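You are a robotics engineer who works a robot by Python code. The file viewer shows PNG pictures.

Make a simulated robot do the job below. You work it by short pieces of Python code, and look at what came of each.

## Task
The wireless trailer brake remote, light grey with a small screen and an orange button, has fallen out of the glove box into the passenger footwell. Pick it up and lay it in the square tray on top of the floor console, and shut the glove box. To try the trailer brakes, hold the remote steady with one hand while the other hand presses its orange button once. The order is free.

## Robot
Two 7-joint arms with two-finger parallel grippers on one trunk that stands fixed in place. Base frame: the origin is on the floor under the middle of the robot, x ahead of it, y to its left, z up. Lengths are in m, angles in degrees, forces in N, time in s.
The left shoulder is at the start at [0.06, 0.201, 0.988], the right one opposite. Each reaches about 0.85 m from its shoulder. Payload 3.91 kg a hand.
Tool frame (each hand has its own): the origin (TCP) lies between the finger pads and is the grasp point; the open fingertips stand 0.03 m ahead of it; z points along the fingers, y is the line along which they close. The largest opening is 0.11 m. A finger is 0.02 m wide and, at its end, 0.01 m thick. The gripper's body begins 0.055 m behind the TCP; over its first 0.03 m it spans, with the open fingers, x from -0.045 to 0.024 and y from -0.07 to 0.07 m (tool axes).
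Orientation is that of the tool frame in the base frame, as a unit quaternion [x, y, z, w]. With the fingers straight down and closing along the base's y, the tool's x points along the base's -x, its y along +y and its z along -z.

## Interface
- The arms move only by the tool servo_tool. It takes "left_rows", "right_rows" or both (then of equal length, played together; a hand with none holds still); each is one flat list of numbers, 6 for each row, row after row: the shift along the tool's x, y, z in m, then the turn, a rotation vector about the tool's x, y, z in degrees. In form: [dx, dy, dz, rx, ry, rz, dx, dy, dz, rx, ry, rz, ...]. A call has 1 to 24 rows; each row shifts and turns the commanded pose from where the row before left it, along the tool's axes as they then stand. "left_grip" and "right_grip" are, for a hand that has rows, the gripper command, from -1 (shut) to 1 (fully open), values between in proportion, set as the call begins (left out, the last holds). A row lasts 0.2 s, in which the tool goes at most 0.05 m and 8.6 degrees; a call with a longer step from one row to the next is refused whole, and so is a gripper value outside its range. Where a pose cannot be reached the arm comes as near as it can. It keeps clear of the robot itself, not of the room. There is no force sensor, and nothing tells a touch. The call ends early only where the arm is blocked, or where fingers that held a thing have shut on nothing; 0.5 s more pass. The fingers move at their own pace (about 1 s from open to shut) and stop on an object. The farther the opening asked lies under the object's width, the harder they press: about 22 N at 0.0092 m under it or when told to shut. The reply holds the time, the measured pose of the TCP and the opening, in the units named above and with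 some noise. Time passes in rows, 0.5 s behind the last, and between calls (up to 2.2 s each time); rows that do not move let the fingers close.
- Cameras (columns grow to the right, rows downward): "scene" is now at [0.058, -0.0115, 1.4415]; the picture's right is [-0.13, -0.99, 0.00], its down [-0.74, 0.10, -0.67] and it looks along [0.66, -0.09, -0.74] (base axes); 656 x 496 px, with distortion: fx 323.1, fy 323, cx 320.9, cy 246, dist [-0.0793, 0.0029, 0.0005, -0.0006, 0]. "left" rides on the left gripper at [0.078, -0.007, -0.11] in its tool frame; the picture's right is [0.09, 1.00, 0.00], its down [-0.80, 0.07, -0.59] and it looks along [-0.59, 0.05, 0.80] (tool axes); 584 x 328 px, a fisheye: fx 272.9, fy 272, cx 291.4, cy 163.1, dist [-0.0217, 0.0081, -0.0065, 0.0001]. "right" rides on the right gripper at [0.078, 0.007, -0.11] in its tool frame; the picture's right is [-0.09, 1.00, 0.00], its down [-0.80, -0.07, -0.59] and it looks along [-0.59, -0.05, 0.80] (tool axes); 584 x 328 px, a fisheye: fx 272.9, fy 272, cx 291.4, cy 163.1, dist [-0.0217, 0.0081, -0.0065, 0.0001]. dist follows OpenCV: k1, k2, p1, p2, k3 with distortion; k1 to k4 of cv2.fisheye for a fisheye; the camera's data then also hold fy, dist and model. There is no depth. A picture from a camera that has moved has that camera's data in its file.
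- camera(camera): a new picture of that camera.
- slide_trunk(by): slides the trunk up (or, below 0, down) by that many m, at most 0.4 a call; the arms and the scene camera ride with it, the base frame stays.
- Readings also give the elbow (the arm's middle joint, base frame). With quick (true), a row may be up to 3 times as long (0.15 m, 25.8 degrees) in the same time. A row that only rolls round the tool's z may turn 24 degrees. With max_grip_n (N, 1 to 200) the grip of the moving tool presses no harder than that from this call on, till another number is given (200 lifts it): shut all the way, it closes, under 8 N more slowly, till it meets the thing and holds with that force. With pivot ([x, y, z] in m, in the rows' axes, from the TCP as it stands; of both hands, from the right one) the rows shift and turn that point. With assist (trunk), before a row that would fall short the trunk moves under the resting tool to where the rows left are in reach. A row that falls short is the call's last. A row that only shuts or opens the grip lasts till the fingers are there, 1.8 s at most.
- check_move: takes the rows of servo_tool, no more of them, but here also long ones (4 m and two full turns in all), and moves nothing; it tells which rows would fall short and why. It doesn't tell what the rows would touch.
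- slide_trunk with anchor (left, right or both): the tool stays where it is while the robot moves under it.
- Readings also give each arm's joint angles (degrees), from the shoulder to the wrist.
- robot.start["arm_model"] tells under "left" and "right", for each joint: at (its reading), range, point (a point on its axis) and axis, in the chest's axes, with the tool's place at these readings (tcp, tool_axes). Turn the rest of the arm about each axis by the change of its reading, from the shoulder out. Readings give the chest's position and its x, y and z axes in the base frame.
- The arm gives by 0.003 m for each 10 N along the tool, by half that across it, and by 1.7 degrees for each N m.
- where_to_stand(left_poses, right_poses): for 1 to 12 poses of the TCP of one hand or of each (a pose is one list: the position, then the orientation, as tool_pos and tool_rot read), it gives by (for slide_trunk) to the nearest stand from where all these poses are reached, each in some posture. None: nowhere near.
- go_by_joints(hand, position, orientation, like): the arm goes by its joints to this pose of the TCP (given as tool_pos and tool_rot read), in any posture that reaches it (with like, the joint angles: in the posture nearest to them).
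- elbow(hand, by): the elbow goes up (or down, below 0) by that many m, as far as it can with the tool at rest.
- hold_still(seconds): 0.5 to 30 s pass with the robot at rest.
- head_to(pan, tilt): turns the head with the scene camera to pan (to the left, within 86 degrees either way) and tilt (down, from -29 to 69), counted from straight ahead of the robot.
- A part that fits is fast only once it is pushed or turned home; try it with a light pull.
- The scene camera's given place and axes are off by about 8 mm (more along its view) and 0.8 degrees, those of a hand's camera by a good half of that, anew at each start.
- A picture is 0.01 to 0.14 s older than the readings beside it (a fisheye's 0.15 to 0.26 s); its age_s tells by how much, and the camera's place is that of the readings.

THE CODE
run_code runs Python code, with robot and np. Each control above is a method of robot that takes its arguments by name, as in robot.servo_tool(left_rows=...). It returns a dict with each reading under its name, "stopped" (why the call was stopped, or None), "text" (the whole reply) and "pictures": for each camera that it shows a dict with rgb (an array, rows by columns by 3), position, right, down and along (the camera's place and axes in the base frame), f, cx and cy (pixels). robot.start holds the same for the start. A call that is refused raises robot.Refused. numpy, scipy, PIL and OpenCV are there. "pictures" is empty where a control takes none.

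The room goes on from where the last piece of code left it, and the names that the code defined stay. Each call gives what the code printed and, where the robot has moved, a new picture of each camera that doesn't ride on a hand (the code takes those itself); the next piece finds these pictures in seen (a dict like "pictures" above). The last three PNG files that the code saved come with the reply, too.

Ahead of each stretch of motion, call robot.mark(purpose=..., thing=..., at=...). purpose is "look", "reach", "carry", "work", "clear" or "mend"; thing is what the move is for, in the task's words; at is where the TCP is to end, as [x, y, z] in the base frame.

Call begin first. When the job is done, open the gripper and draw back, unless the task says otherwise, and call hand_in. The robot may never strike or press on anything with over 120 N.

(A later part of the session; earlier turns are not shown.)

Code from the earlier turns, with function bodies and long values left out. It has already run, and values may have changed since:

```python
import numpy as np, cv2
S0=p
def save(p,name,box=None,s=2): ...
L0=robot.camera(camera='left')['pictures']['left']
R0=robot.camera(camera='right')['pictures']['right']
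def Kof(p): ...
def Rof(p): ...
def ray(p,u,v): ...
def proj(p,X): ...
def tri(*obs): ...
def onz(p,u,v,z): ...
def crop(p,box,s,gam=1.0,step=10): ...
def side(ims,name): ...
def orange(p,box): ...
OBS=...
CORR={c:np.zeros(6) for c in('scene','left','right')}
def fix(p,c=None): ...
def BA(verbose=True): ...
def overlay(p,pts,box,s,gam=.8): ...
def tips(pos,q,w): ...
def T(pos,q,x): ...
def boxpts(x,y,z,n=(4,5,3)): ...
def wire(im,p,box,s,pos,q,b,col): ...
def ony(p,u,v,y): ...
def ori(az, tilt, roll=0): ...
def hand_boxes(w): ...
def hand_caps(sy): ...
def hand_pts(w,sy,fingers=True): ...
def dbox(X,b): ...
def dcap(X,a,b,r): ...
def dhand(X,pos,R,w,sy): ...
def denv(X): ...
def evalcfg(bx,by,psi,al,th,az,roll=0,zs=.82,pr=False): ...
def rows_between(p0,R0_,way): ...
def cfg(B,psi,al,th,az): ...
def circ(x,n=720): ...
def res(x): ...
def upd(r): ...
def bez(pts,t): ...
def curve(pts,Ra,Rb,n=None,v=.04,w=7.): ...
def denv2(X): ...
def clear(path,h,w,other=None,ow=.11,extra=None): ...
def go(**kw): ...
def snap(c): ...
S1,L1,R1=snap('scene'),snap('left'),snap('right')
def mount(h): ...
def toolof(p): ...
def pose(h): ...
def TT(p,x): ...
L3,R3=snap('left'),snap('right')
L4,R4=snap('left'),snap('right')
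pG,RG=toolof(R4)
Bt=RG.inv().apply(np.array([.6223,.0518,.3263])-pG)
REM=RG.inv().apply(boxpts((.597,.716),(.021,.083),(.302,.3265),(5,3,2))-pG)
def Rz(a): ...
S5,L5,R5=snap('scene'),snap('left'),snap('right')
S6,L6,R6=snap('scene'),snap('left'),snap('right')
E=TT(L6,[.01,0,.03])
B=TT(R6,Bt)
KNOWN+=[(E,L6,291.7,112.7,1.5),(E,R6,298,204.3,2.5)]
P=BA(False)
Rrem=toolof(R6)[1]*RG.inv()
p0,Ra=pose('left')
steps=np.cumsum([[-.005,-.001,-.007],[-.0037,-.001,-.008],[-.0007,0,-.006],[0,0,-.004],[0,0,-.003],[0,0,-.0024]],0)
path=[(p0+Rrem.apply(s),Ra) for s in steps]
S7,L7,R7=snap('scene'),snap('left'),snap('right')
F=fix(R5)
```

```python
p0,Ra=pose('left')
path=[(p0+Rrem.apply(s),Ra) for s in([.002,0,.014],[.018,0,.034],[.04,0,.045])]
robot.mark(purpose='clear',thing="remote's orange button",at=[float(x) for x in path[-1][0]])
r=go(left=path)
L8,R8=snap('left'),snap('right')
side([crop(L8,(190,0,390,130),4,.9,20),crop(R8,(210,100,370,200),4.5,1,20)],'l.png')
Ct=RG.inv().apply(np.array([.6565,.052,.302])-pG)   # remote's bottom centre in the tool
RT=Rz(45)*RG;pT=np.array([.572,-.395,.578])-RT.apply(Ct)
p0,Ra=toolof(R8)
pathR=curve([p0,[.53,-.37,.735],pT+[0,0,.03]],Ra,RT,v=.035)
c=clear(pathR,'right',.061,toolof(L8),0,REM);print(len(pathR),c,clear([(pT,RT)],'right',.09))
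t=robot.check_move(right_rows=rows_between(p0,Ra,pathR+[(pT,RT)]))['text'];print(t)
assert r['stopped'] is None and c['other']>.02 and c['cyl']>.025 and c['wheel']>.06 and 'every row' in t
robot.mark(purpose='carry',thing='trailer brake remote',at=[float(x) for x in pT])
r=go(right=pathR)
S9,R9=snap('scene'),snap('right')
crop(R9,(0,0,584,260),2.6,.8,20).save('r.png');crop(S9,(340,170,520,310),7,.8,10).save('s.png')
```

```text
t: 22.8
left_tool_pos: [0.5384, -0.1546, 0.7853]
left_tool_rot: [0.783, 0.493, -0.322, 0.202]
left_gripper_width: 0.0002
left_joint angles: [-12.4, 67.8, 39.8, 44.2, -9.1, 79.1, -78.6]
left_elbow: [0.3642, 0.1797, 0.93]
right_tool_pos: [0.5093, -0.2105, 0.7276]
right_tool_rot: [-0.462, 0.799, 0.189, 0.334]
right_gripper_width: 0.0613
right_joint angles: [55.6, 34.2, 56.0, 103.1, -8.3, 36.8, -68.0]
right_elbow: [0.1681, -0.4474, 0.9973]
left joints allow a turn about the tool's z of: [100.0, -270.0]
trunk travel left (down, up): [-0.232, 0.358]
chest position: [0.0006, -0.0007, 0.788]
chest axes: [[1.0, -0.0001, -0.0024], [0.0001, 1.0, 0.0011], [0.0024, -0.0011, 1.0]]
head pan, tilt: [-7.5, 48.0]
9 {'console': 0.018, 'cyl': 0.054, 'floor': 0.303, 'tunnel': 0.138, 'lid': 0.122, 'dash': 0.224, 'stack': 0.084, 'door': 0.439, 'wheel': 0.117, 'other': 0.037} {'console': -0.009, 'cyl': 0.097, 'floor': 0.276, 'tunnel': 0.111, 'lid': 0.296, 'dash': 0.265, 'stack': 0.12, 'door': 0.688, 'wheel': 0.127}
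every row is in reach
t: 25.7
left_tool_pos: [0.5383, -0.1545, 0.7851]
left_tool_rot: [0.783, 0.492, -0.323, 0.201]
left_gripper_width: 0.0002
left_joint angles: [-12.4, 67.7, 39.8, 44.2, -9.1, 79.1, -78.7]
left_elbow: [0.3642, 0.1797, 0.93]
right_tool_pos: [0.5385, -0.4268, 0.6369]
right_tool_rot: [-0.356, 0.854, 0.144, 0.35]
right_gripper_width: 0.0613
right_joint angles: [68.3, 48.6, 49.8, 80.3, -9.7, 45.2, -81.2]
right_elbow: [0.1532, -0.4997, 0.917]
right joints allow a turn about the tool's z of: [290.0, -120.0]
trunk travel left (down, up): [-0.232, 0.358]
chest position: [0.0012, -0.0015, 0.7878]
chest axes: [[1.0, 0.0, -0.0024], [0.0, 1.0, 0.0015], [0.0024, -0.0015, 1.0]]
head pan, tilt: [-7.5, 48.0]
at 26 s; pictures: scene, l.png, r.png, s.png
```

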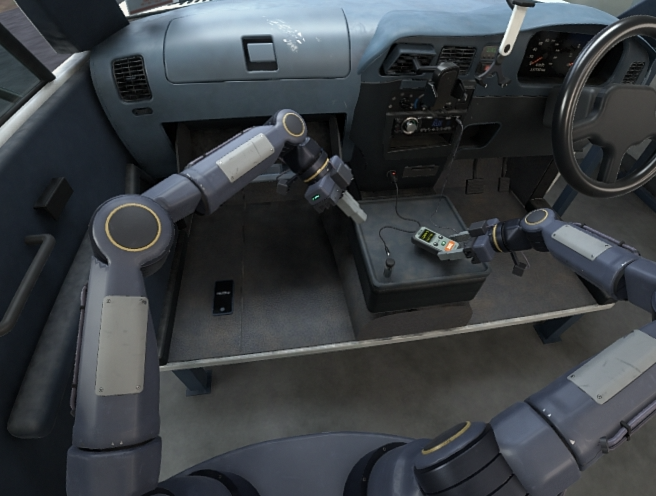

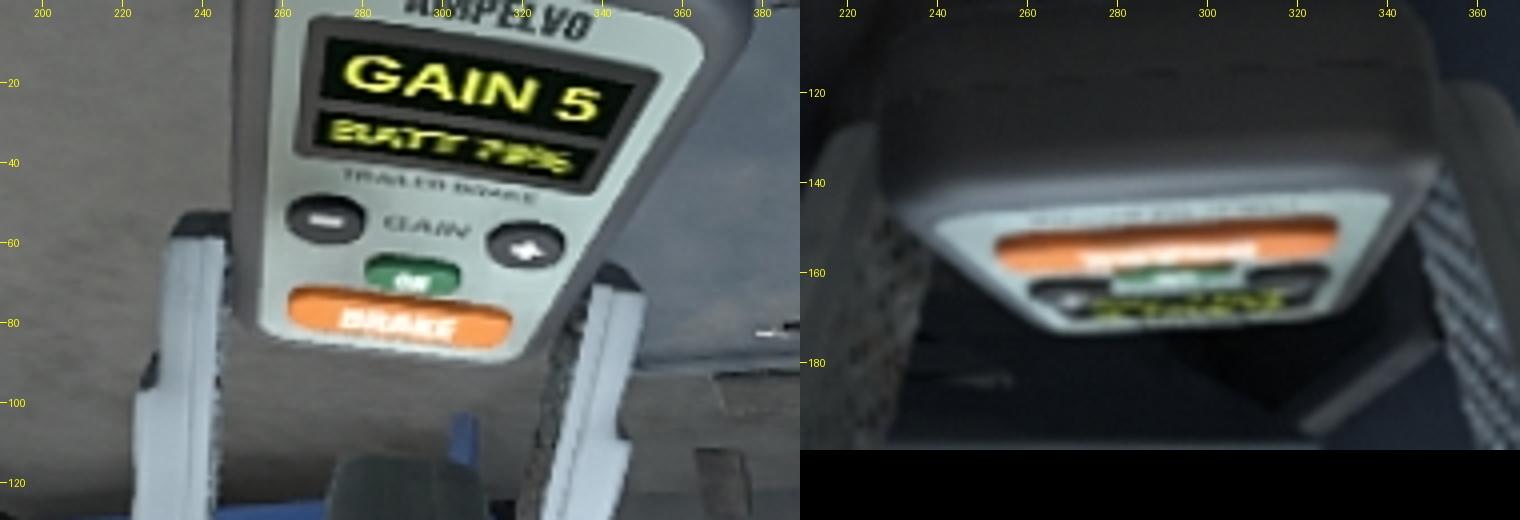

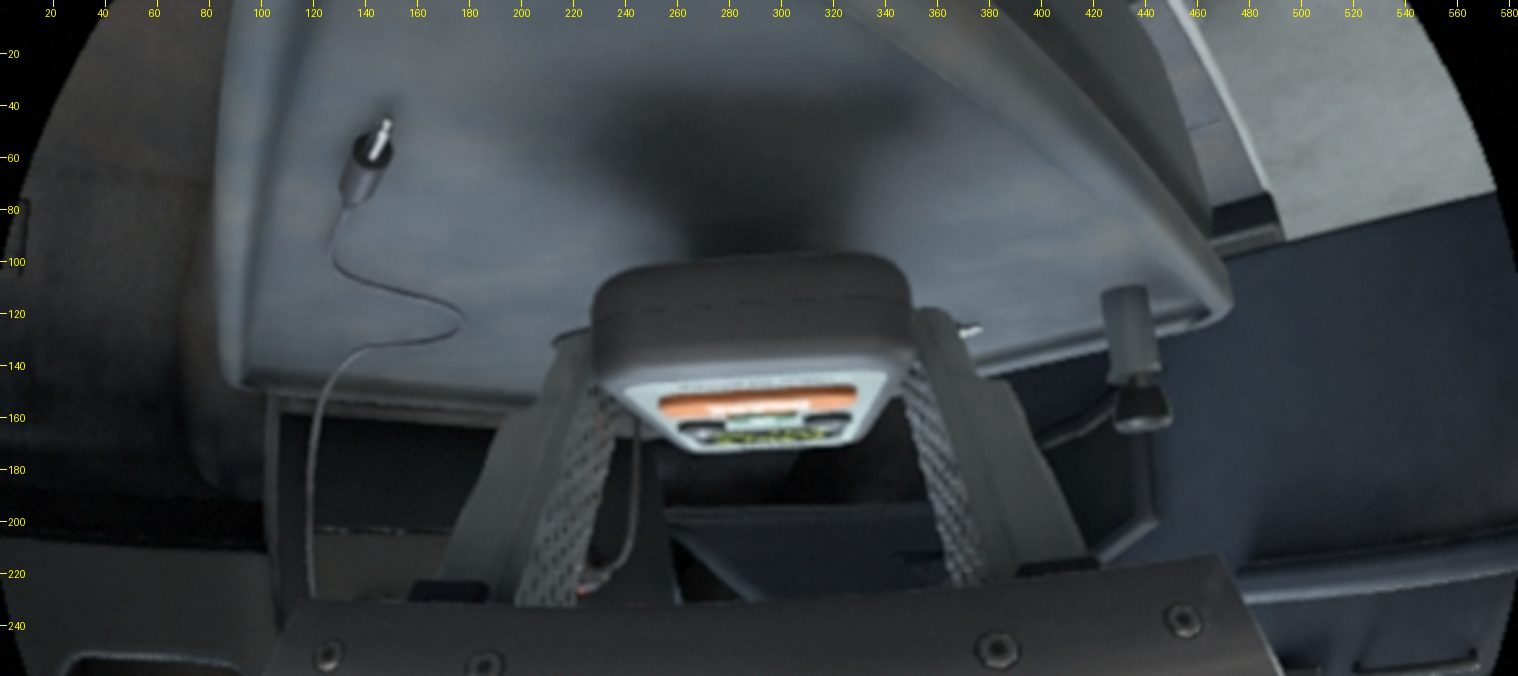

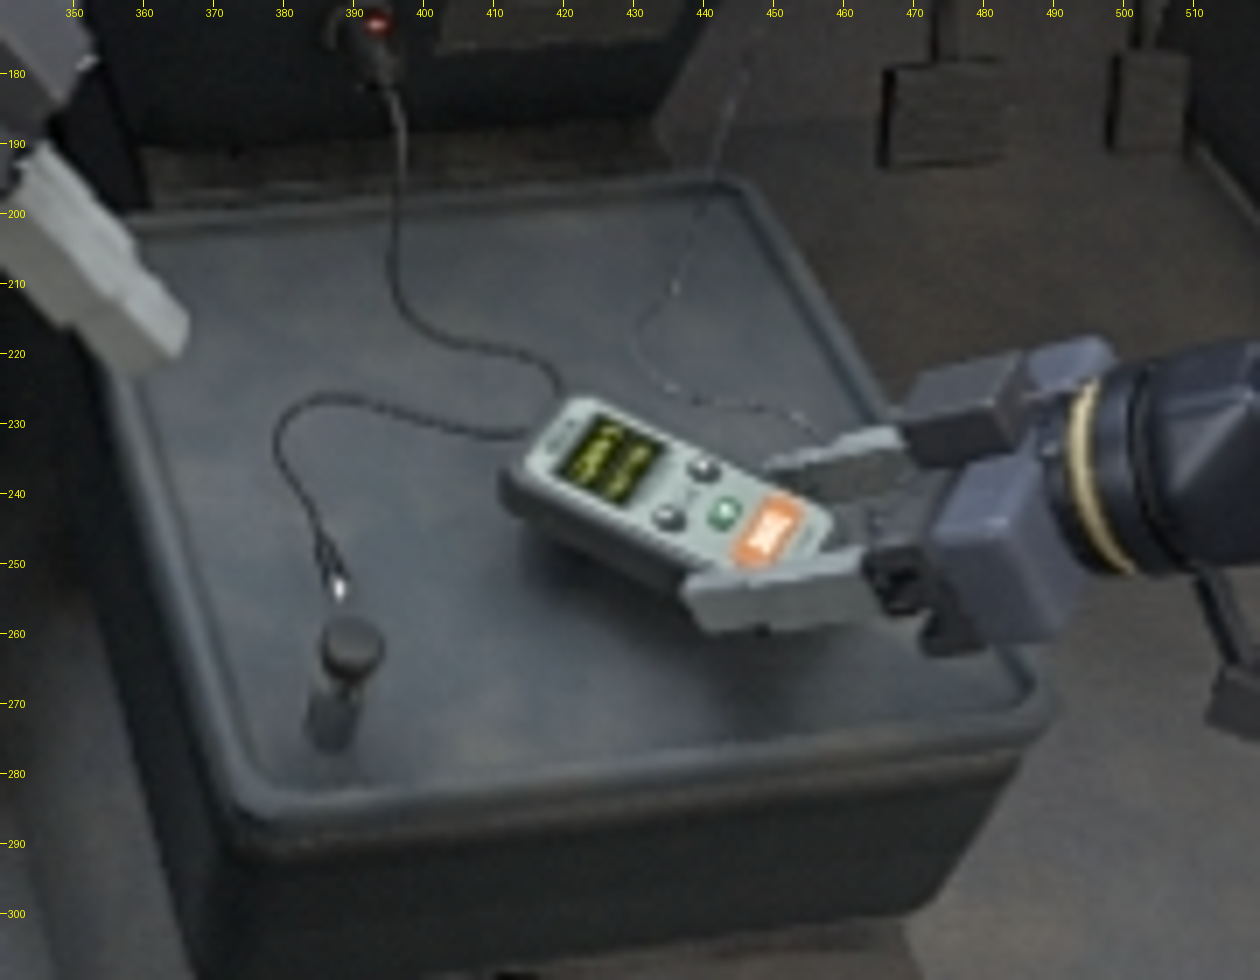

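```python
OBS['plug2']+=[(R9,145,53)];OBS['plug1']+=[(R9,372.5,126.3)];OBS['cyl']+=[(R9,438.5,162.5)];OBS['led']+=[(R9,223,226.5)]
P=BA(False)
for k in('plug1','plug2','cyl','led'):print(k,P[k].round(4),[round(float(np.linalg.norm(proj(fix(p),P[k])[0]-[u,v])),1) for p,u,v in OBS[k]])
F=fix(R9);o,d=ray(F,431.5,109.5);dist=np.linalg.norm(P['cyl'][:2]-o[:2])-.009
print('foot',o+d*dist/np.linalg.norm(d[:2]))
print('cable bend',tri((F,177.5,124),(fix(S9),430,218.5)),tri((F,128,101),(fix(S9),453.5,229)))
p0,Ra=toolof(R9);print((p0+Ra.apply(REM))[::2,2].round(4),p0+Ra.apply(Ct),(Ra*RG.inv()).as_euler('zyx',degrees=True))
# remote's lower near edge as seen now
o,d=ray(F,289,99);n=(Ra*RG.inv()).apply([1,0,0]);Bn=TT(R9,Bt);t=((Bn-o)@n-.023)/(d@n);print(o+d*t,Bn)
crop(R9,(110,25,190,95),10,.8,10).save('a.png')
```

```text
plug1 [ 0.5786 -0.2736  0.5824] [0.4, 0.4, 0.7, 1.2, 0.5, 1.5, 0.4]
plug2 [ 0.5628 -0.4955  0.5819] [0.3, 0.3, 0.8, 0.2, 0.9, 0.4]
cyl [ 0.5176 -0.2537  0.6269] [0.2, 0.6, 0.7, 0.4, 0.7, 2.0, 1.5]
led [ 0.7916 -0.3329  0.683 ] [0.2, 0.3, 0.4, 0.1, 0.4, 0.6, 0.8]
foot [ 0.51470268 -0.26218267  0.57766281]
cable bend (array([ 0.6945, -0.4349,  0.5767]), [0.0032, 0.0032]) (array([ 0.648 , -0.4915,  0.5758]), [0.0003, 0.0003])
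[0.6081 0.6081 0.608  0.608  0.6079 0.6082 0.6081 0.6081 0.608  0.608
 0.6082 0.6082 0.6081 0.6081 0.608 ] [ 0.56849724 -0.39557632  0.60807127] [4.51239255e+01 1.54916188e-01 1.04927851e-02]
[ 0.52661777 -0.43459371  0.60913016] [ 0.54457407 -0.4199572   0.63243158]
at 26 s; pictures: a.png
```

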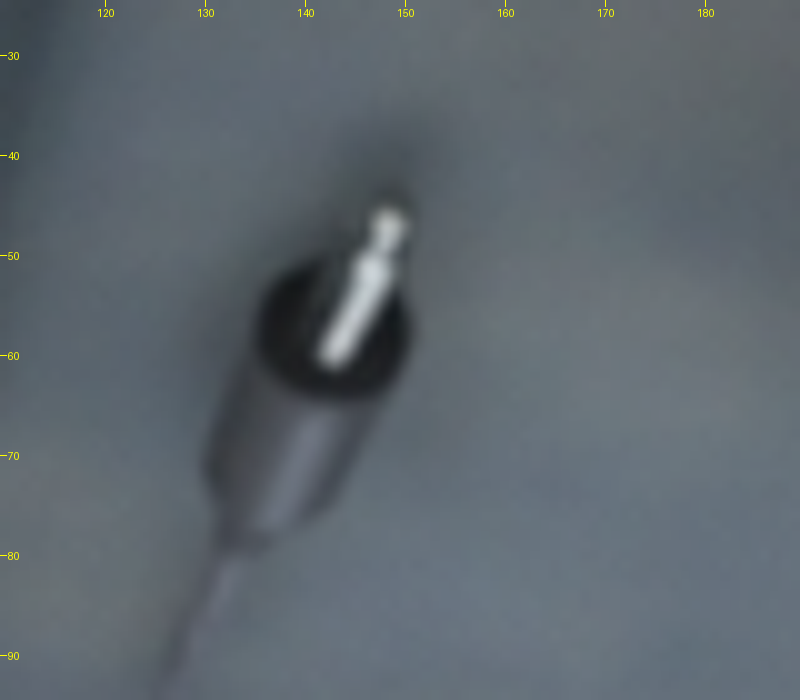

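```python
p0,Ra=pose('right')
path=[(p0+s,Ra) for s in np.array([[.001,.001,-.011],[.002,.002,-.022],[.002,.002,-.0285],[.002,.002,-.0322]])]
robot.mark(purpose='carry',thing='trailer brake remote',at=[float(x) for x in path[-1][0]])
r=go(right=path)
S10,R10=snap('scene'),snap('right');print(path[-1][0],toolof(R10)[0],TT(R10,Ct))
crop(R10,(110,40,470,220),4,.7,20).save('r.png');crop(R4,(110,40,470,220),4,.7,20).save('r4.png');crop(S10,(340,170,520,310),7,.8,10).save('s.png')
```

```text
t: 26.8
left_tool_pos: [0.538, -0.1544, 0.7854]
left_tool_rot: [0.783, 0.492, -0.322, 0.202]
left_gripper_width: 0.0002
left_joint angles: [-12.4, 67.7, 39.8, 44.3, -9.1, 79.1, -78.7]
left_elbow: [0.3642, 0.1797, 0.93]
right_tool_pos: [0.5394, -0.4266, 0.608]
right_tool_rot: [-0.356, 0.854, 0.145, 0.352]
right_gripper_width: 0.0613
right_joint angles: [68.0, 52.2, 48.6, 79.8, -10.7, 42.9, -82.9]
right_elbow: [0.1602, -0.5032, 0.8987]
right joints allow a turn about the tool's z of: [300.0, -120.0]
trunk travel left (down, up): [-0.232, 0.358]
chest position: [0.0009, -0.0014, 0.788]
chest axes: [[1.0, -0.0001, -0.0021], [0.0001, 1.0, 0.0013], [0.0021, -0.0013, 1.0]]
head pan, tilt: [-7.5, 48.0]
[ 0.53954175 -0.42516319  0.60777157] [ 0.54014129 -0.42526161  0.60910128] [ 0.57120951 -0.39364526  0.57734007]
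at 27 s; pictures: scene, r.png, r4.png, s.png
```

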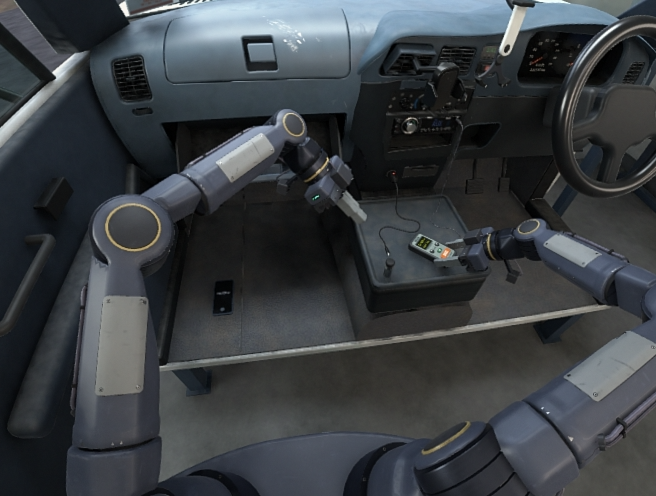

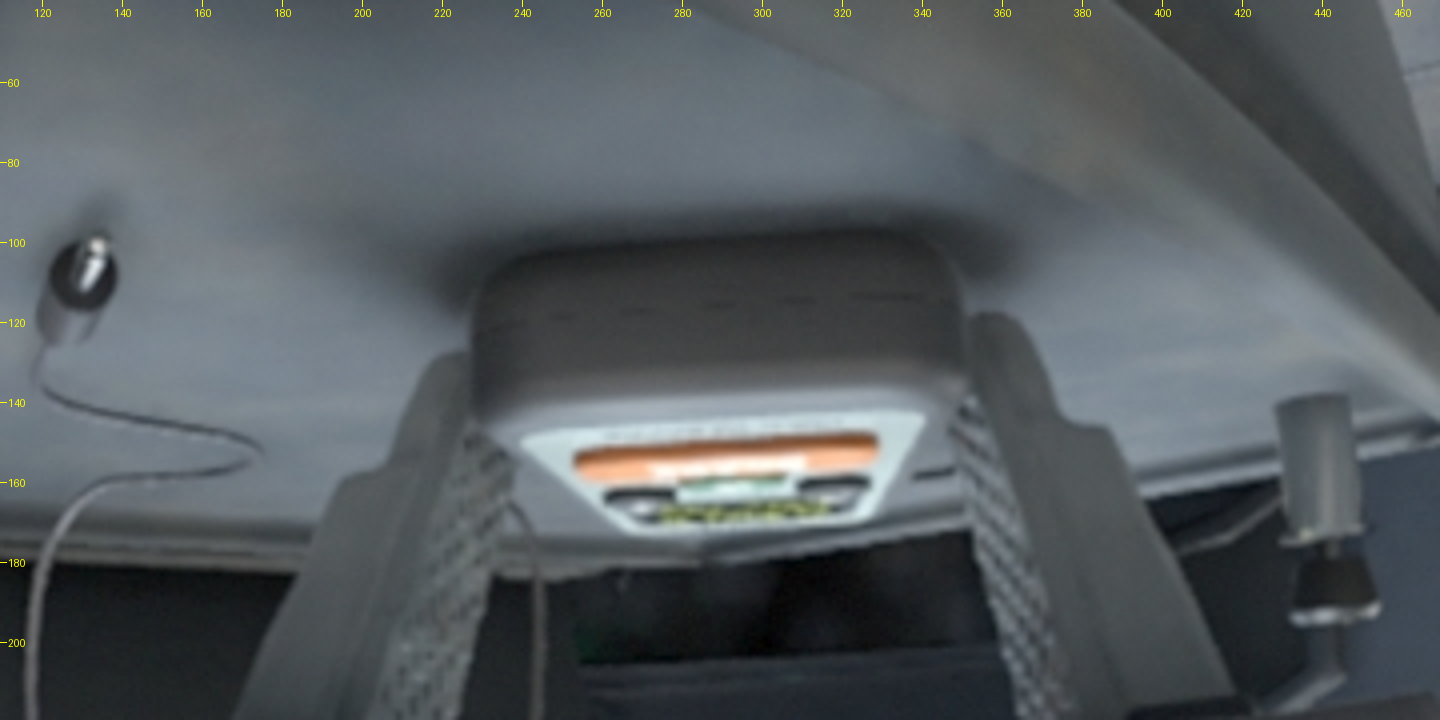

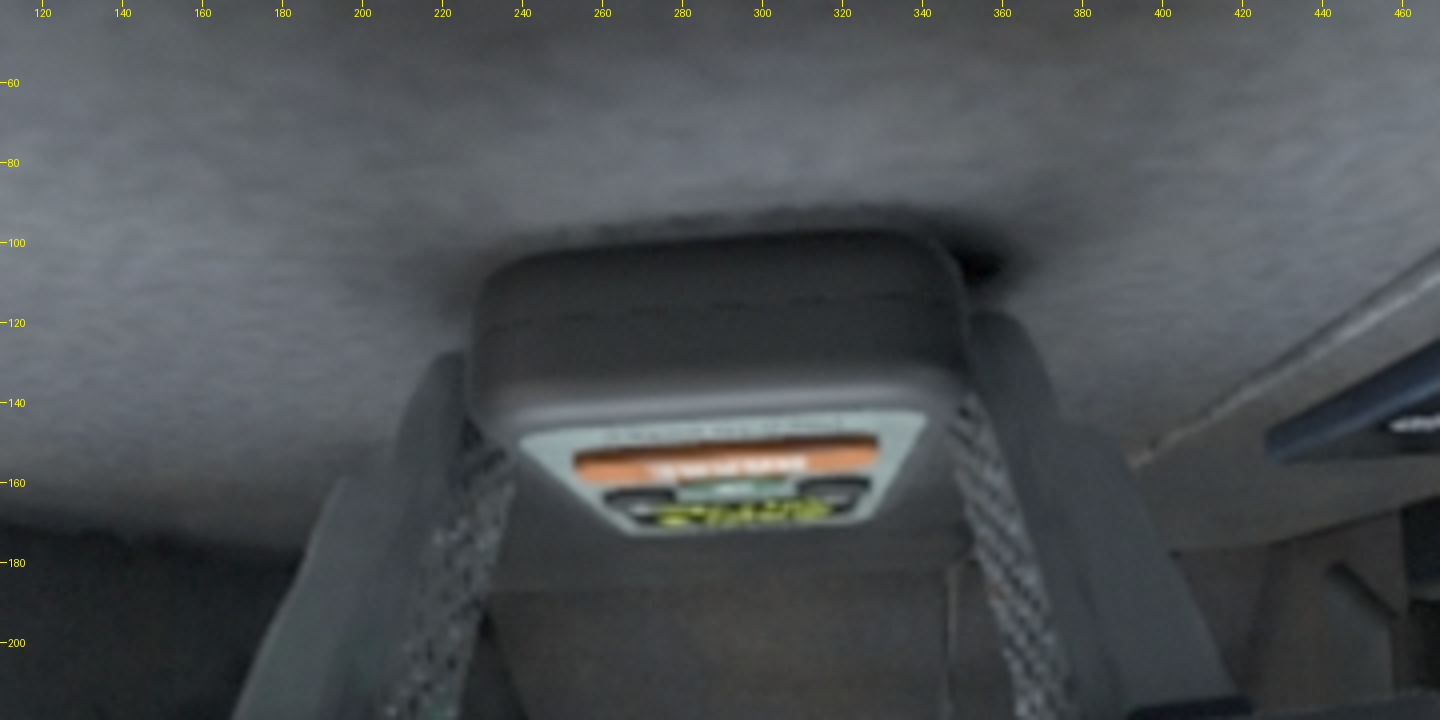

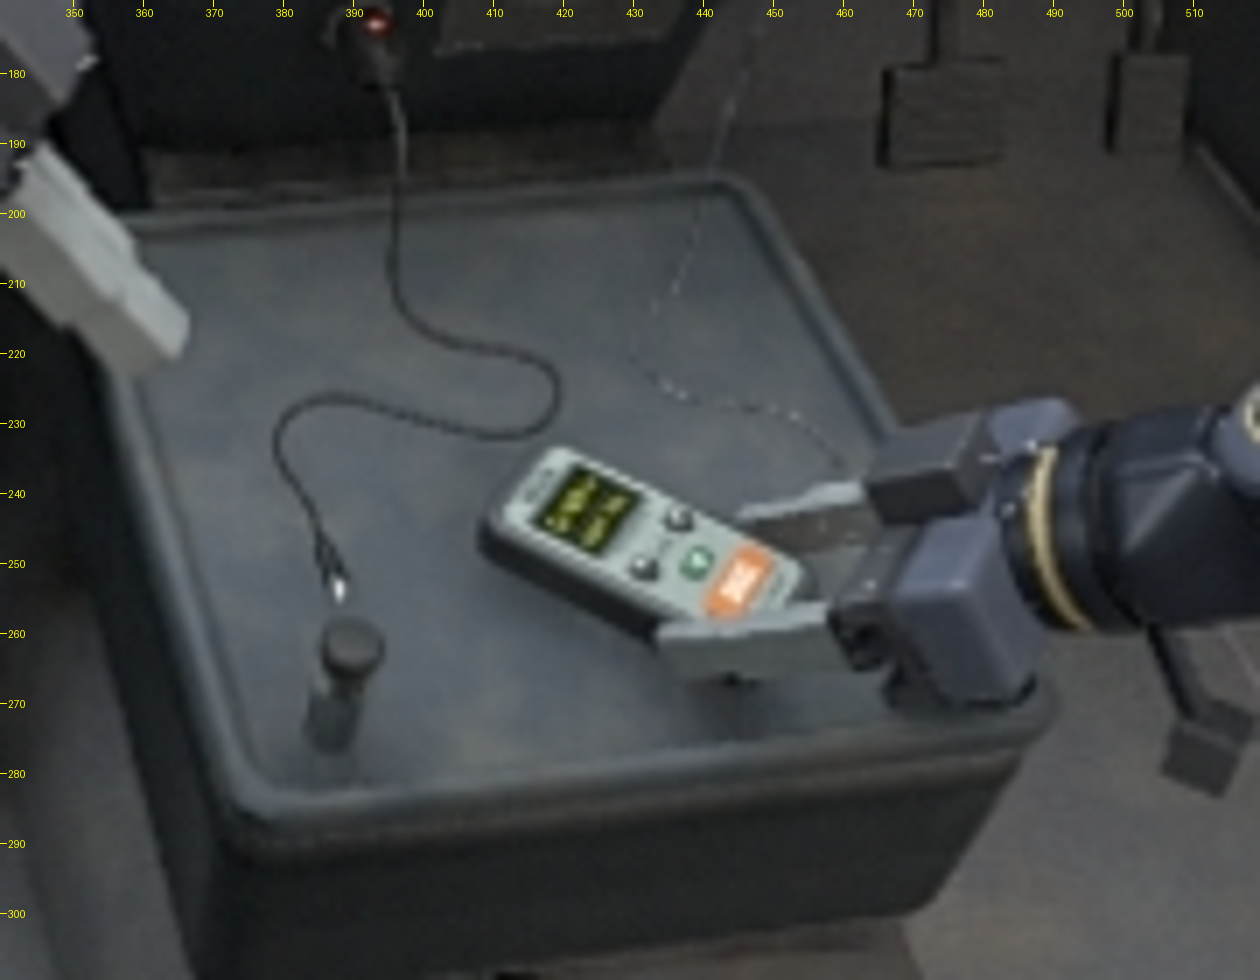

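```python
p0,Ra=pose('right')
pe=p0+[-.085,-.005,.115]
path=curve([p0,p0+[-.012,-.012,.06],pe],Ra,Ra)
c=clear(path[1:],'right',.11,pose('left'),0);print(len(path),c);assert c['wheel']>.08
robot.mark(purpose='clear',thing='trailer brake remote',at=[float(x) for x in pe])
r=upd(robot.servo_tool(right_rows=[0.]*6,right_grip=0.6));print(r['right_gripper_width'])
assert r['right_gripper_width']>.08
r=go(right=path,right_grip=1)
S11,R11=snap('scene'),snap('right')
crop(R11,(0,0,584,260),2.6,.6,20).save('r.png');crop(S11,(340,170,520,310),7,.8,10).save('s.png')
lp_,lR_=pose('left');RL=ori(0,85)
pre=np.array([.715,.135,.70])-RL.apply([-.01,0,.03])
pathL=curve([lp_,[.60,.08,.74],pre],lR_,RL,w=8)
print(len(pathL),clear(pathL,'left',0,toolof(R11),.11))
e=np.array([.855,.135,.81])-RL.apply([-.01,0,.03])
print(robot.check_move(left_rows=rows_between(lp_,lR_,pathL+[(e,RL)]))['text'])
```

```text
6 {'console': 0.028, 'cyl': 0.097, 'floor': 0.313, 'tunnel': 0.148, 'lid': 0.294, 'dash': 0.256, 'stack': 0.127, 'door': 0.684, 'wheel': 0.123, 'other': 0.216}
0.0874
t: 30.0
left_tool_pos: [0.5382, -0.1545, 0.7852]
left_tool_rot: [0.783, 0.492, -0.322, 0.201]
left_gripper_width: 0.0002
left_joint angles: [-12.4, 67.7, 39.8, 44.0, -9.1, 79.3, -78.7]
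left_elbow: [0.3645, 0.1796, 0.9298]
right_tool_pos: [0.4585, -0.43, 0.7243]
right_tool_rot: [-0.357, 0.854, 0.144, 0.349]
right_gripper_width: 0.1096
right_joint angles: [86.3, 32.8, 61.9, 92.8, -1.7, 51.0, -83.7]
right_elbow: [0.0705, -0.4684, 0.9904]
right joints allow a turn about the tool's z of: [280.0, -130.0]
trunk travel left (down, up): [-0.232, 0.358]
chest position: [0.0025, -0.0008, 0.7871]
chest axes: [[1.0, 0.0, -0.002], [0.0, 1.0, 0.0015], [0.002, -0.0015, 1.0]]
head pan, tilt: [-7.5, 48.0]
17 {'console': 0.171, 'cyl': 0.154, 'floor': 0.281, 'tunnel': 0.282, 'lid': 0.032, 'dash': 0.145, 'stack': 0.122, 'door': 0.104, 'wheel': 0.431, 'other': 0.223}
every row is in reach
at 30 s; pictures: scene, r.png, s.png
```

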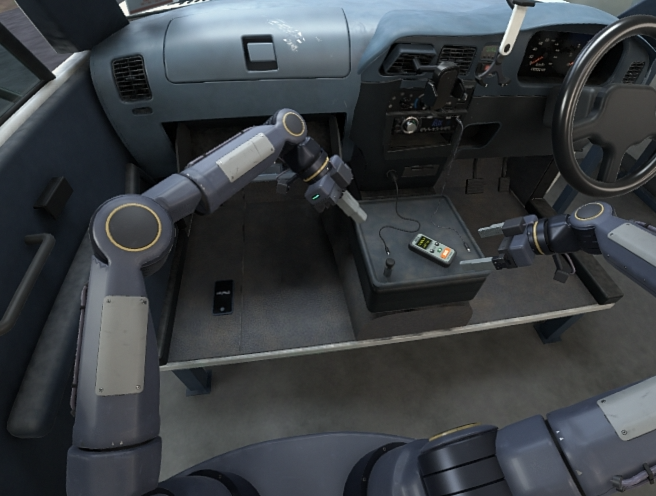

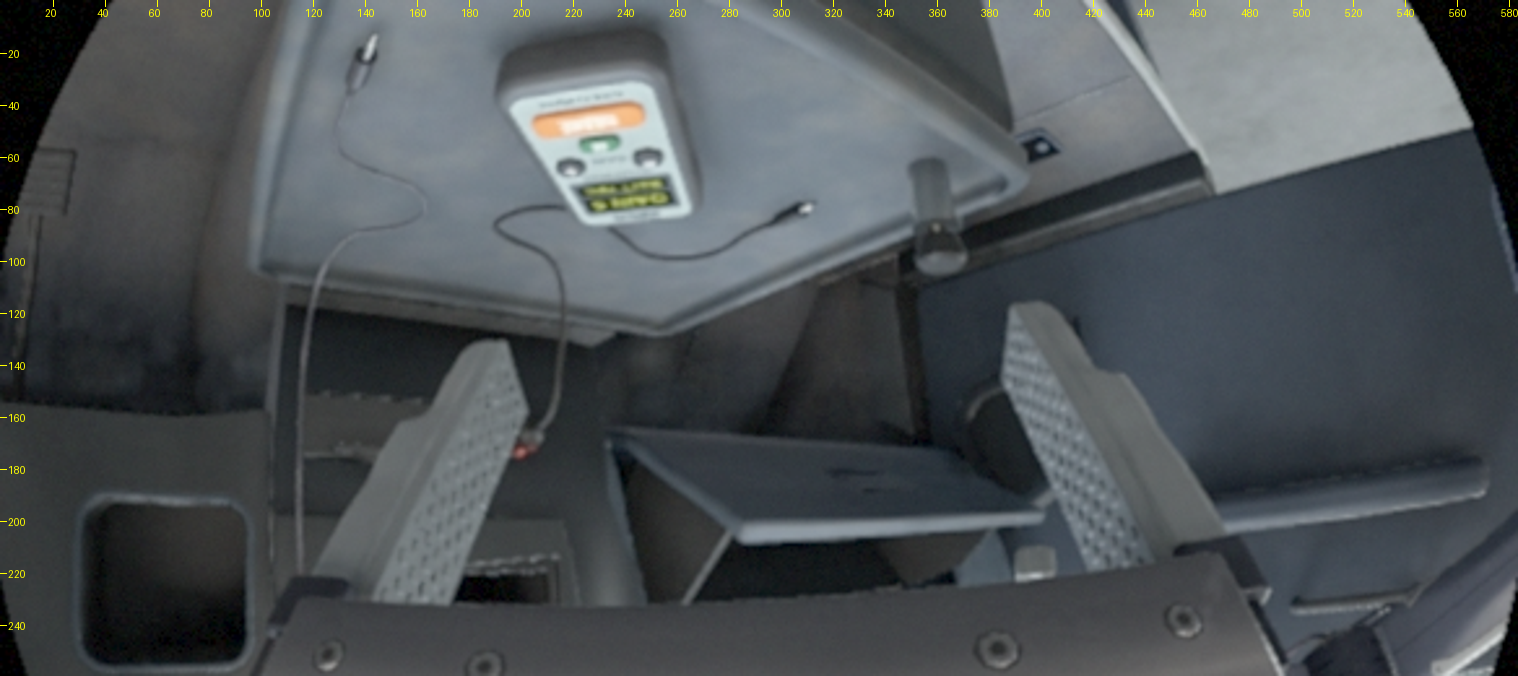

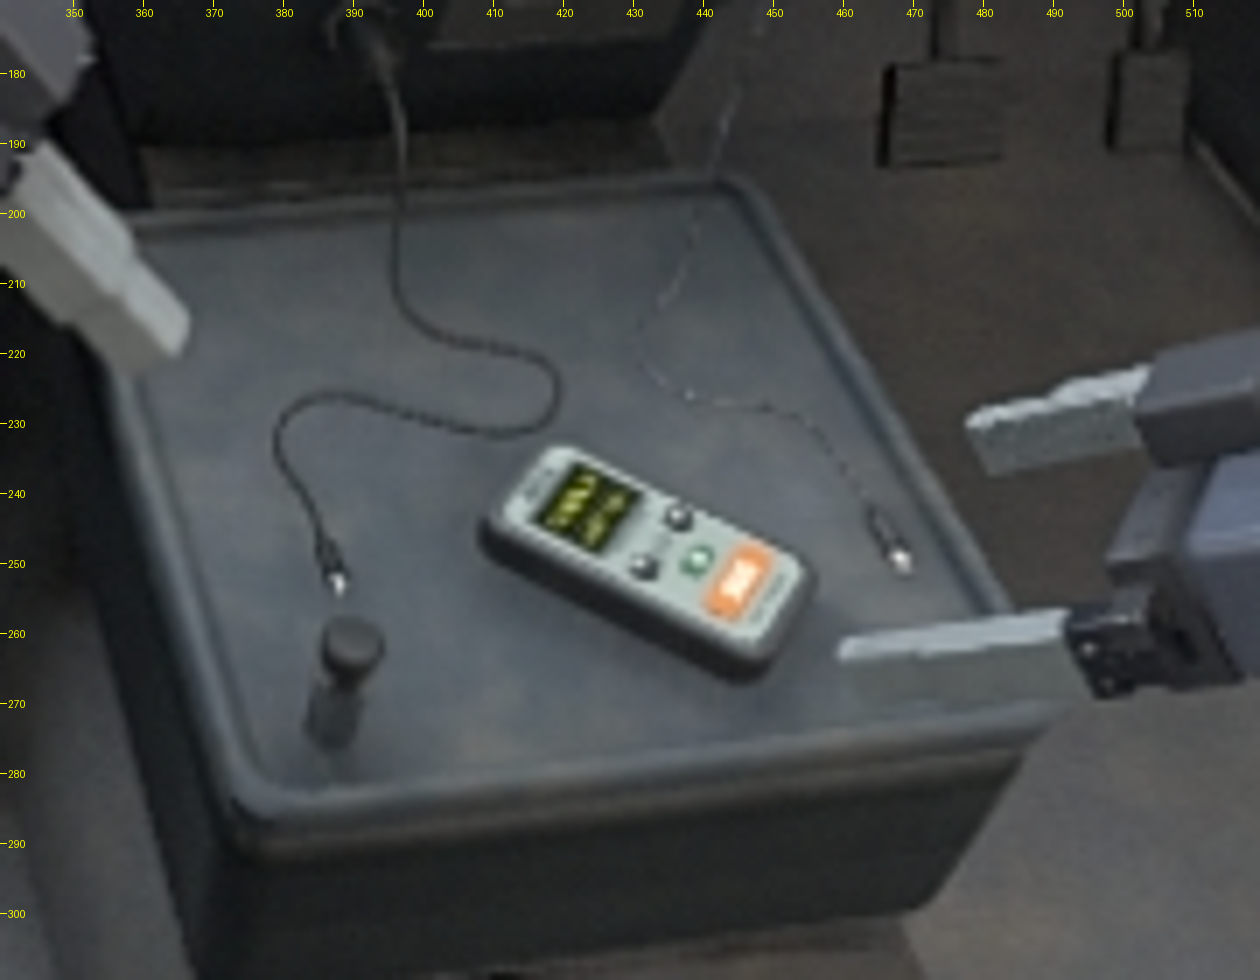

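```python
F=fix(R11)
print('door handle',tri((fix(S1),48,238),(F,541,230),(fix(R5),512,238)),'armrest front',tri((fix(S6),132,168),(fix(L0),430,135)))
a=np.array([.7315,-.1935,.733]);b=np.array([.7263,.267,.738]);c=np.array([.90,-.194,.648]);n=np.cross(b-a,c-a);n/=np.linalg.norm(n)
def onpl(p,u,v,a,n):o,d=ray(p,u,v);return (o+d*((a-o)@n)/(d@n)).round(4)
print([onpl(F,u,v,a,n) for u,v in[(318,181),(337,181),(331,188),(345,188)]],ony(F,238,168,-.194),ony(F,366,174,.267))
crop(R11,(220,150,420,240),7,.55,10).save('a.png')
lp_,lR_=pose('left');RL=ori(-15,85)
pre=np.array([.725,-.07,.70])-RL.apply([-.01,0,.03])
pathL=curve([lp_,[.59,-.10,.70],pre],lR_,RL,w=8)
print(len(pathL),clear(pathL,'left',0,toolof(R11),.11))
sh=np.array([.061,.201,.788])
for p,R in pathL:
    w=p+R.apply([0,0,-.205]);D=np.linalg.norm(w-sh);u=(w-sh)/D;l=(D*D+.338**2-.312**2)/(2*D);rad=np.sqrt(.338**2-l*l)
    print(p.round(3),R.apply([0,0,1]).round(2),round(D,3),'max elbow y',round(sh[1]+l*u[1]+rad*np.sqrt(1-u[1]**2),3))
e=np.array([.862,-.07,.81])-RL.apply([-.01,0,.03])
print(robot.check_move(left_rows=rows_between(lp_,lR_,pathL+[(e,RL)]))['text'])
```

```text
door handle (array([0.3195, 0.2886, 0.8957]), [0.0698, 0.0311, 0.0391]) armrest front (array([0.4902, 0.2161, 0.964 ]), [0.0145, 0.0145])
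[array([8.306e-01, 3.000e-04, 6.840e-01]), array([0.8349, 0.0839, 0.6823]), array([ 0.7874, -0.0015,  0.7058]), array([0.7874, 0.0556, 0.7061])] [ 0.8981 -0.194   0.6512] [0.8524 0.267  0.6543]
15 {'console': 0.123, 'cyl': 0.141, 'floor': 0.281, 'tunnel': 0.174, 'lid': 0.024, 'dash': 0.144, 'stack': 0.115, 'door': 0.212, 'wheel': 0.426, 'other': 0.218}
[ 0.541 -0.152  0.781] [-0.27 -0.66 -0.7 ] 0.593 max elbow y 0.211
[ 0.547 -0.146  0.772] [-0.18 -0.72 -0.67] 0.574 max elbow y 0.239
[ 0.556 -0.138  0.761] [-0.07 -0.77 -0.64] 0.551 max elbow y 0.268
[ 0.565 -0.131  0.751] [ 0.04 -0.8  -0.59] 0.53 max elbow y 0.291
[ 0.575 -0.123  0.741] [ 0.16 -0.82 -0.55] 0.51 max elbow y 0.31
[ 0.585 -0.116  0.732] [ 0.27 -0.82 -0.5 ] 0.494 max elbow y 0.324
[ 0.597 -0.108  0.724] [ 0.39 -0.81 -0.45] 0.48 max elbow y 0.333
[ 0.609 -0.101  0.716] [ 0.5  -0.78 -0.39] 0.469 max elbow y 0.338
[ 0.622 -0.094  0.71 ] [ 0.6  -0.73 -0.34] 0.462 max elbow y 0.339
[ 0.635 -0.087  0.705] [ 0.69 -0.66 -0.28] 0.459 max elbow y 0.335
[ 0.649 -0.081  0.7  ] [ 0.78 -0.58 -0.23] 0.46 max elbow y 0.328
[ 0.663 -0.075  0.697] [ 0.85 -0.49 -0.18] 0.465 max elbow y 0.317
[ 0.678 -0.069  0.695] [ 0.91 -0.39 -0.14] 0.474 max elbow y 0.303
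[ 0.689 -0.064  0.693] [ 0.95 -0.3  -0.1 ] 0.485 max elbow y 0.288
[ 0.695 -0.062  0.693] [ 0.96 -0.26 -0.09] 0.491 max elbow y 0.281
every row is in reach
at 30 s; pictures: scene, a.png
```

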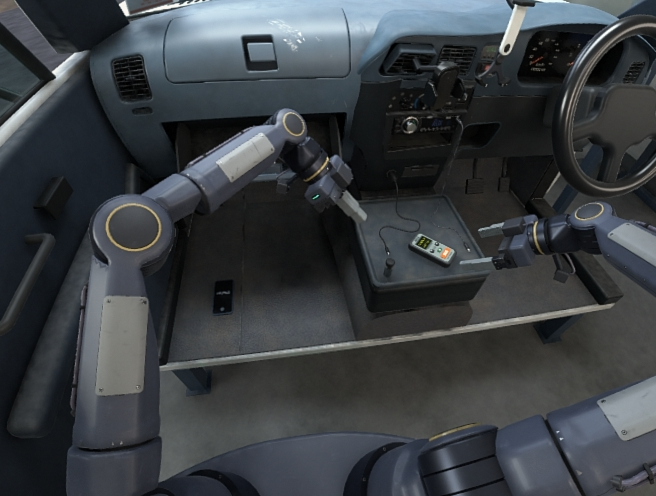

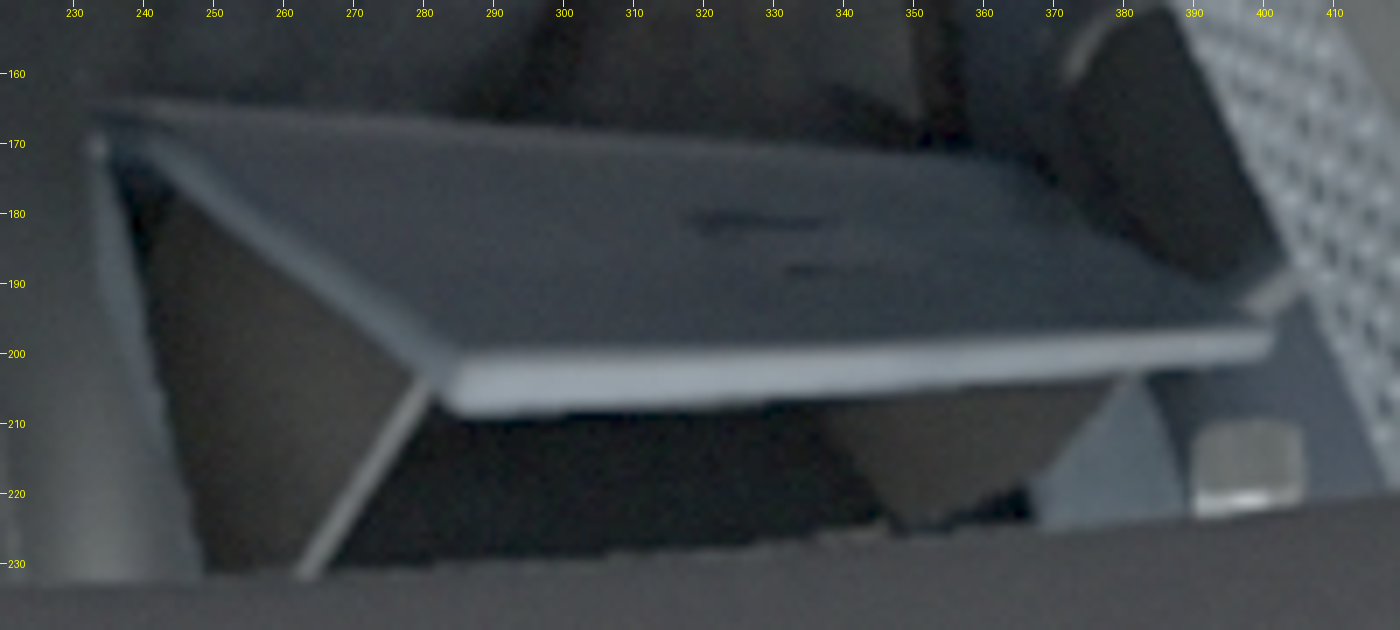

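```python
print('handle bend',tri((fix(S0),109,307),(fix(S1),50,239),(fix(L0),505,67)),'handle foot',tri((fix(S0),94,307),(fix(S1),29,239),(fix(L0),522,72)),'rear',tri((F,541,230),(fix(R5),512,240),(fix(S0),85,384)))
n=18;k=np.arange(n);a=np.minimum(1,np.minimum(k+1,n-k)/2.);f=np.cumsum(a)/a.sum()
pts=bez([lp_,[.58,-.13,.72],[.63,-.09,.675],pre],f)
pathL=[(p,ori(-115.7+100.7*t,45+40*t**1.8)) for p,t in zip(pts,f)]
print(clear(pathL,'left',0,toolof(R11),.11))
rows=np.array(rows_between(lp_,lR_,pathL)).reshape(-1,6);print(np.linalg.norm(rows[:,3:],axis=1).round(1))
for p,R in pathL:
    w=p+R.apply([0,0,-.205]);D=np.linalg.norm(w-sh);u=(w-sh)/D;l=(D*D+.338**2-.312**2)/(2*D);rad=np.sqrt(.338**2-l*l)
    print(p.round(3),R.apply([0,0,1]).round(2),round(D,3),'max elbow y',round(sh[1]+l*u[1]+rad*np.sqrt(1-u[1]**2),3))
print(robot.check_move(left_rows=rows_between(lp_,lR_,pathL+[(e,RL)]))['text'])
```

```text
handle bend (array([0.4391, 0.3573, 0.8792]), [0.0027, 0.0025, 0.0051]) handle foot (array([0.4364, 0.3839, 0.8861]), [0.0022, 0.001, 0.0027]) rear (array([0.2839, 0.3531, 0.8841]), [0.0069, 0.0037, 0.0032])
{'console': 0.118, 'cyl': 0.134, 'floor': 0.281, 'tunnel': 0.174, 'lid': 0.024, 'dash': 0.142, 'stack': 0.111, 'door': 0.222, 'wheel': 0.425, 'other': 0.217}
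[3.  5.9 6.  6.  6.1 6.1 6.2 6.3 6.4 6.4 6.5 6.6 6.7 6.8 6.9 7.1 7.2 3.6]
[ 0.542 -0.153  0.78 ] [-0.27 -0.65 -0.71] 0.596 max elbow y 0.206
[ 0.549 -0.148  0.769] [-0.21 -0.68 -0.7 ] 0.584 max elbow y 0.225
[ 0.557 -0.143  0.758] [-0.14 -0.71 -0.69] 0.572 max elbow y 0.241
[ 0.565 -0.138  0.748] [-0.06 -0.73 -0.68] 0.559 max elbow y 0.257
[ 0.573 -0.133  0.739] [ 0.01 -0.75 -0.66] 0.547 max elbow y 0.272
[ 0.582 -0.127  0.73 ] [ 0.09 -0.76 -0.64] 0.535 max elbow y 0.285
[ 0.59  -0.121  0.722] [ 0.17 -0.77 -0.61] 0.523 max elbow y 0.296
[ 0.599 -0.115  0.714] [ 0.26 -0.77 -0.59] 0.512 max elbow y 0.306
[ 0.608 -0.11   0.708] [ 0.35 -0.76 -0.55] 0.501 max elbow y 0.314
[ 0.617 -0.104  0.702] [ 0.44 -0.74 -0.51] 0.492 max elbow y 0.321
[ 0.627 -0.098  0.698] [ 0.52 -0.71 -0.47] 0.483 max elbow y 0.324
[ 0.636 -0.092  0.694] [ 0.61 -0.67 -0.43] 0.477 max elbow y 0.326
[ 0.647 -0.086  0.691] [ 0.69 -0.62 -0.37] 0.472 max elbow y 0.324
[ 0.657 -0.081  0.689] [ 0.77 -0.55 -0.32] 0.47 max elbow y 0.32
[ 0.667 -0.075  0.689] [ 0.84 -0.48 -0.26] 0.472 max elbow y 0.312
[ 0.678 -0.07   0.689] [ 0.9  -0.4  -0.19] 0.477 max elbow y 0.302
[ 0.69  -0.065  0.691] [ 0.94 -0.31 -0.12] 0.485 max elbow y 0.288
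[ 0.695 -0.062  0.693] [ 0.96 -0.26 -0.09] 0.491 max elbow y 0.281
every row is in reach
at 30 s; pictures: scene
```

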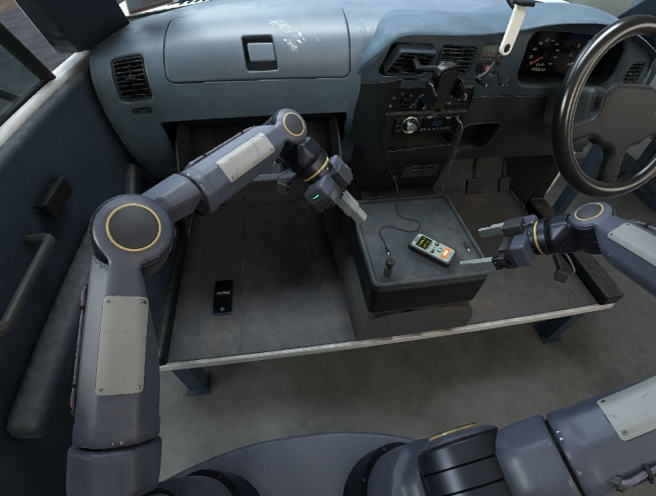

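```python
RL=ori(-2,85);pre=np.array([.725,-.065,.695])-RL.apply([-.01,0,.03])
w0=lp_+lR_.apply([0,0,-.205]);w1=pre+RL.apply([0,0,-.205])
ws=bez([w0,(w0+w1)/2+[-.015,-.005,-.01],w1],f)
pathL=[]
for w,t in zip(ws,f):
    R=ori(-115.7+113.7*t,45+40*t**1.5);pathL.append((w+R.apply([0,0,.205]),R))
c=clear(pathL,'left',0,toolof(R11),.11);print(c)
rows=np.array(rows_between(lp_,lR_,pathL)).reshape(-1,6);print(np.linalg.norm(rows[:,3:],axis=1).max())
my=[]
for p,R in pathL:
    w=p+R.apply([0,0,-.205]);D=np.linalg.norm(w-sh);u=(w-sh)/D;l=(D*D+.338**2-.312**2)/(2*D);rad=np.sqrt(.338**2-l*l)
    my.append(round(sh[1]+l*u[1]+rad*np.sqrt(1-u[1]**2),3));print(p.round(3),my[-1])
e=np.array([.862,-.065,.81])-RL.apply([-.01,0,.03])
print(robot.check_move(left_rows=rows_between(lp_,lR_,pathL+[(e,RL)]))['text'])
```

```text
{'console': 0.086, 'cyl': 0.099, 'floor': 0.276, 'tunnel': 0.147, 'lid': 0.029, 'dash': 0.136, 'stack': 0.037, 'door': 0.296, 'wheel': 0.408, 'other': 0.195}
7.51280367302026
[ 0.541 -0.161  0.78 ] 0.2
[ 0.549 -0.171  0.768] 0.208
[ 0.557 -0.18   0.757] 0.214
[ 0.567 -0.187  0.746] 0.22
[ 0.578 -0.193  0.737] 0.224
[ 0.59  -0.197  0.729] 0.227
[ 0.602 -0.198  0.721] 0.23
[ 0.615 -0.197  0.714] 0.233
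[ 0.629 -0.194  0.708] 0.235
[ 0.642 -0.188  0.703] 0.236
[ 0.655 -0.179  0.699] 0.237
[ 0.667 -0.167  0.695] 0.238
[ 0.677 -0.153  0.692] 0.239
[ 0.685 -0.136  0.69 ] 0.239
[ 0.691 -0.117  0.688] 0.239
[ 0.695 -0.097  0.688] 0.239
[ 0.695 -0.075  0.687] 0.239
[ 0.694 -0.064  0.688] 0.238
every row is in reach
at 30 s; pictures: scene
```

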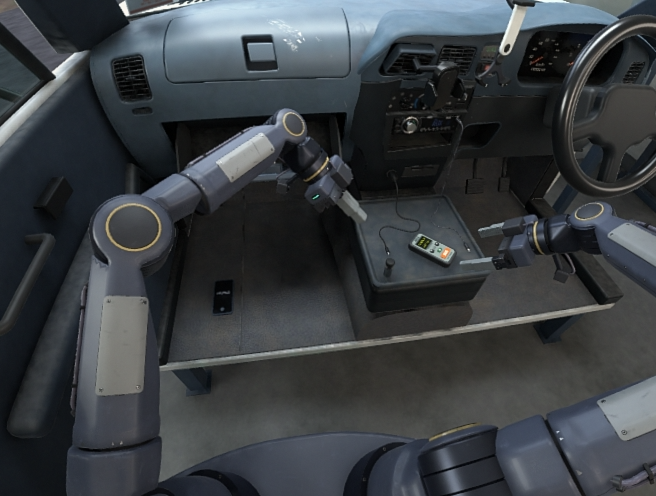

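```python
pathL=[(.75*p+.25*(lp_+(pre-lp_)*t),R) for (p,R),t in zip(pathL,f)]
c=clear(pathL,'left',0,toolof(R11),.11);print(c);assert c['lid']>.02
robot.mark(purpose='reach',thing='glove box',at=[float(x) for x in pre])
r=go(left=pathL)
S12,L12,R12=snap('scene'),snap('left'),snap('right');print(TT(L12,[-.01,0,.03]))
crop(L12,(0,0,584,260),2.6,.55,20).save('l.png');crop(R12,(220,130,480,240),5.5,.55,10).save('r.png')
```

```text
{'console': 0.096, 'cyl': 0.11, 'floor': 0.276, 'tunnel': 0.147, 'lid': 0.029, 'dash': 0.135, 'stack': 0.053, 'door': 0.29, 'wheel': 0.419, 'other': 0.205}
t: 34.1
left_tool_pos: [0.6939, -0.064, 0.6867]
left_tool_rot: [0.015, 0.739, -0.015, 0.674]
left_gripper_width: 0.0002
left_joint angles: [-24.3, 71.9, 3.1, 77.8, 29.7, -58.5, -37.1]
left_elbow: [0.3526, 0.1167, 0.9318]
right_tool_pos: [0.4585, -0.43, 0.7244]
right_tool_rot: [-0.357, 0.854, 0.143, 0.35]
right_gripper_width: 0.1096
right_joint angles: [86.2, 32.8, 61.9, 92.9, -1.7, 51.0, -83.7]
right_elbow: [0.0705, -0.4684, 0.9904]
left joints allow a turn about the tool's z of: [260.0, -280.0]
trunk travel left (down, up): [-0.232, 0.358]
chest position: [0.0024, -0.0009, 0.7871]
chest axes: [[1.0, 0.0, -0.0019], [0.0, 1.0, 0.0015], [0.0019, -0.0015, 1.0]]
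head pan, tilt: [-7.5, 48.0]
[ 0.72619635 -0.06451273  0.69453452]
at 34 s; pictures: scene, l.png, r.png
```

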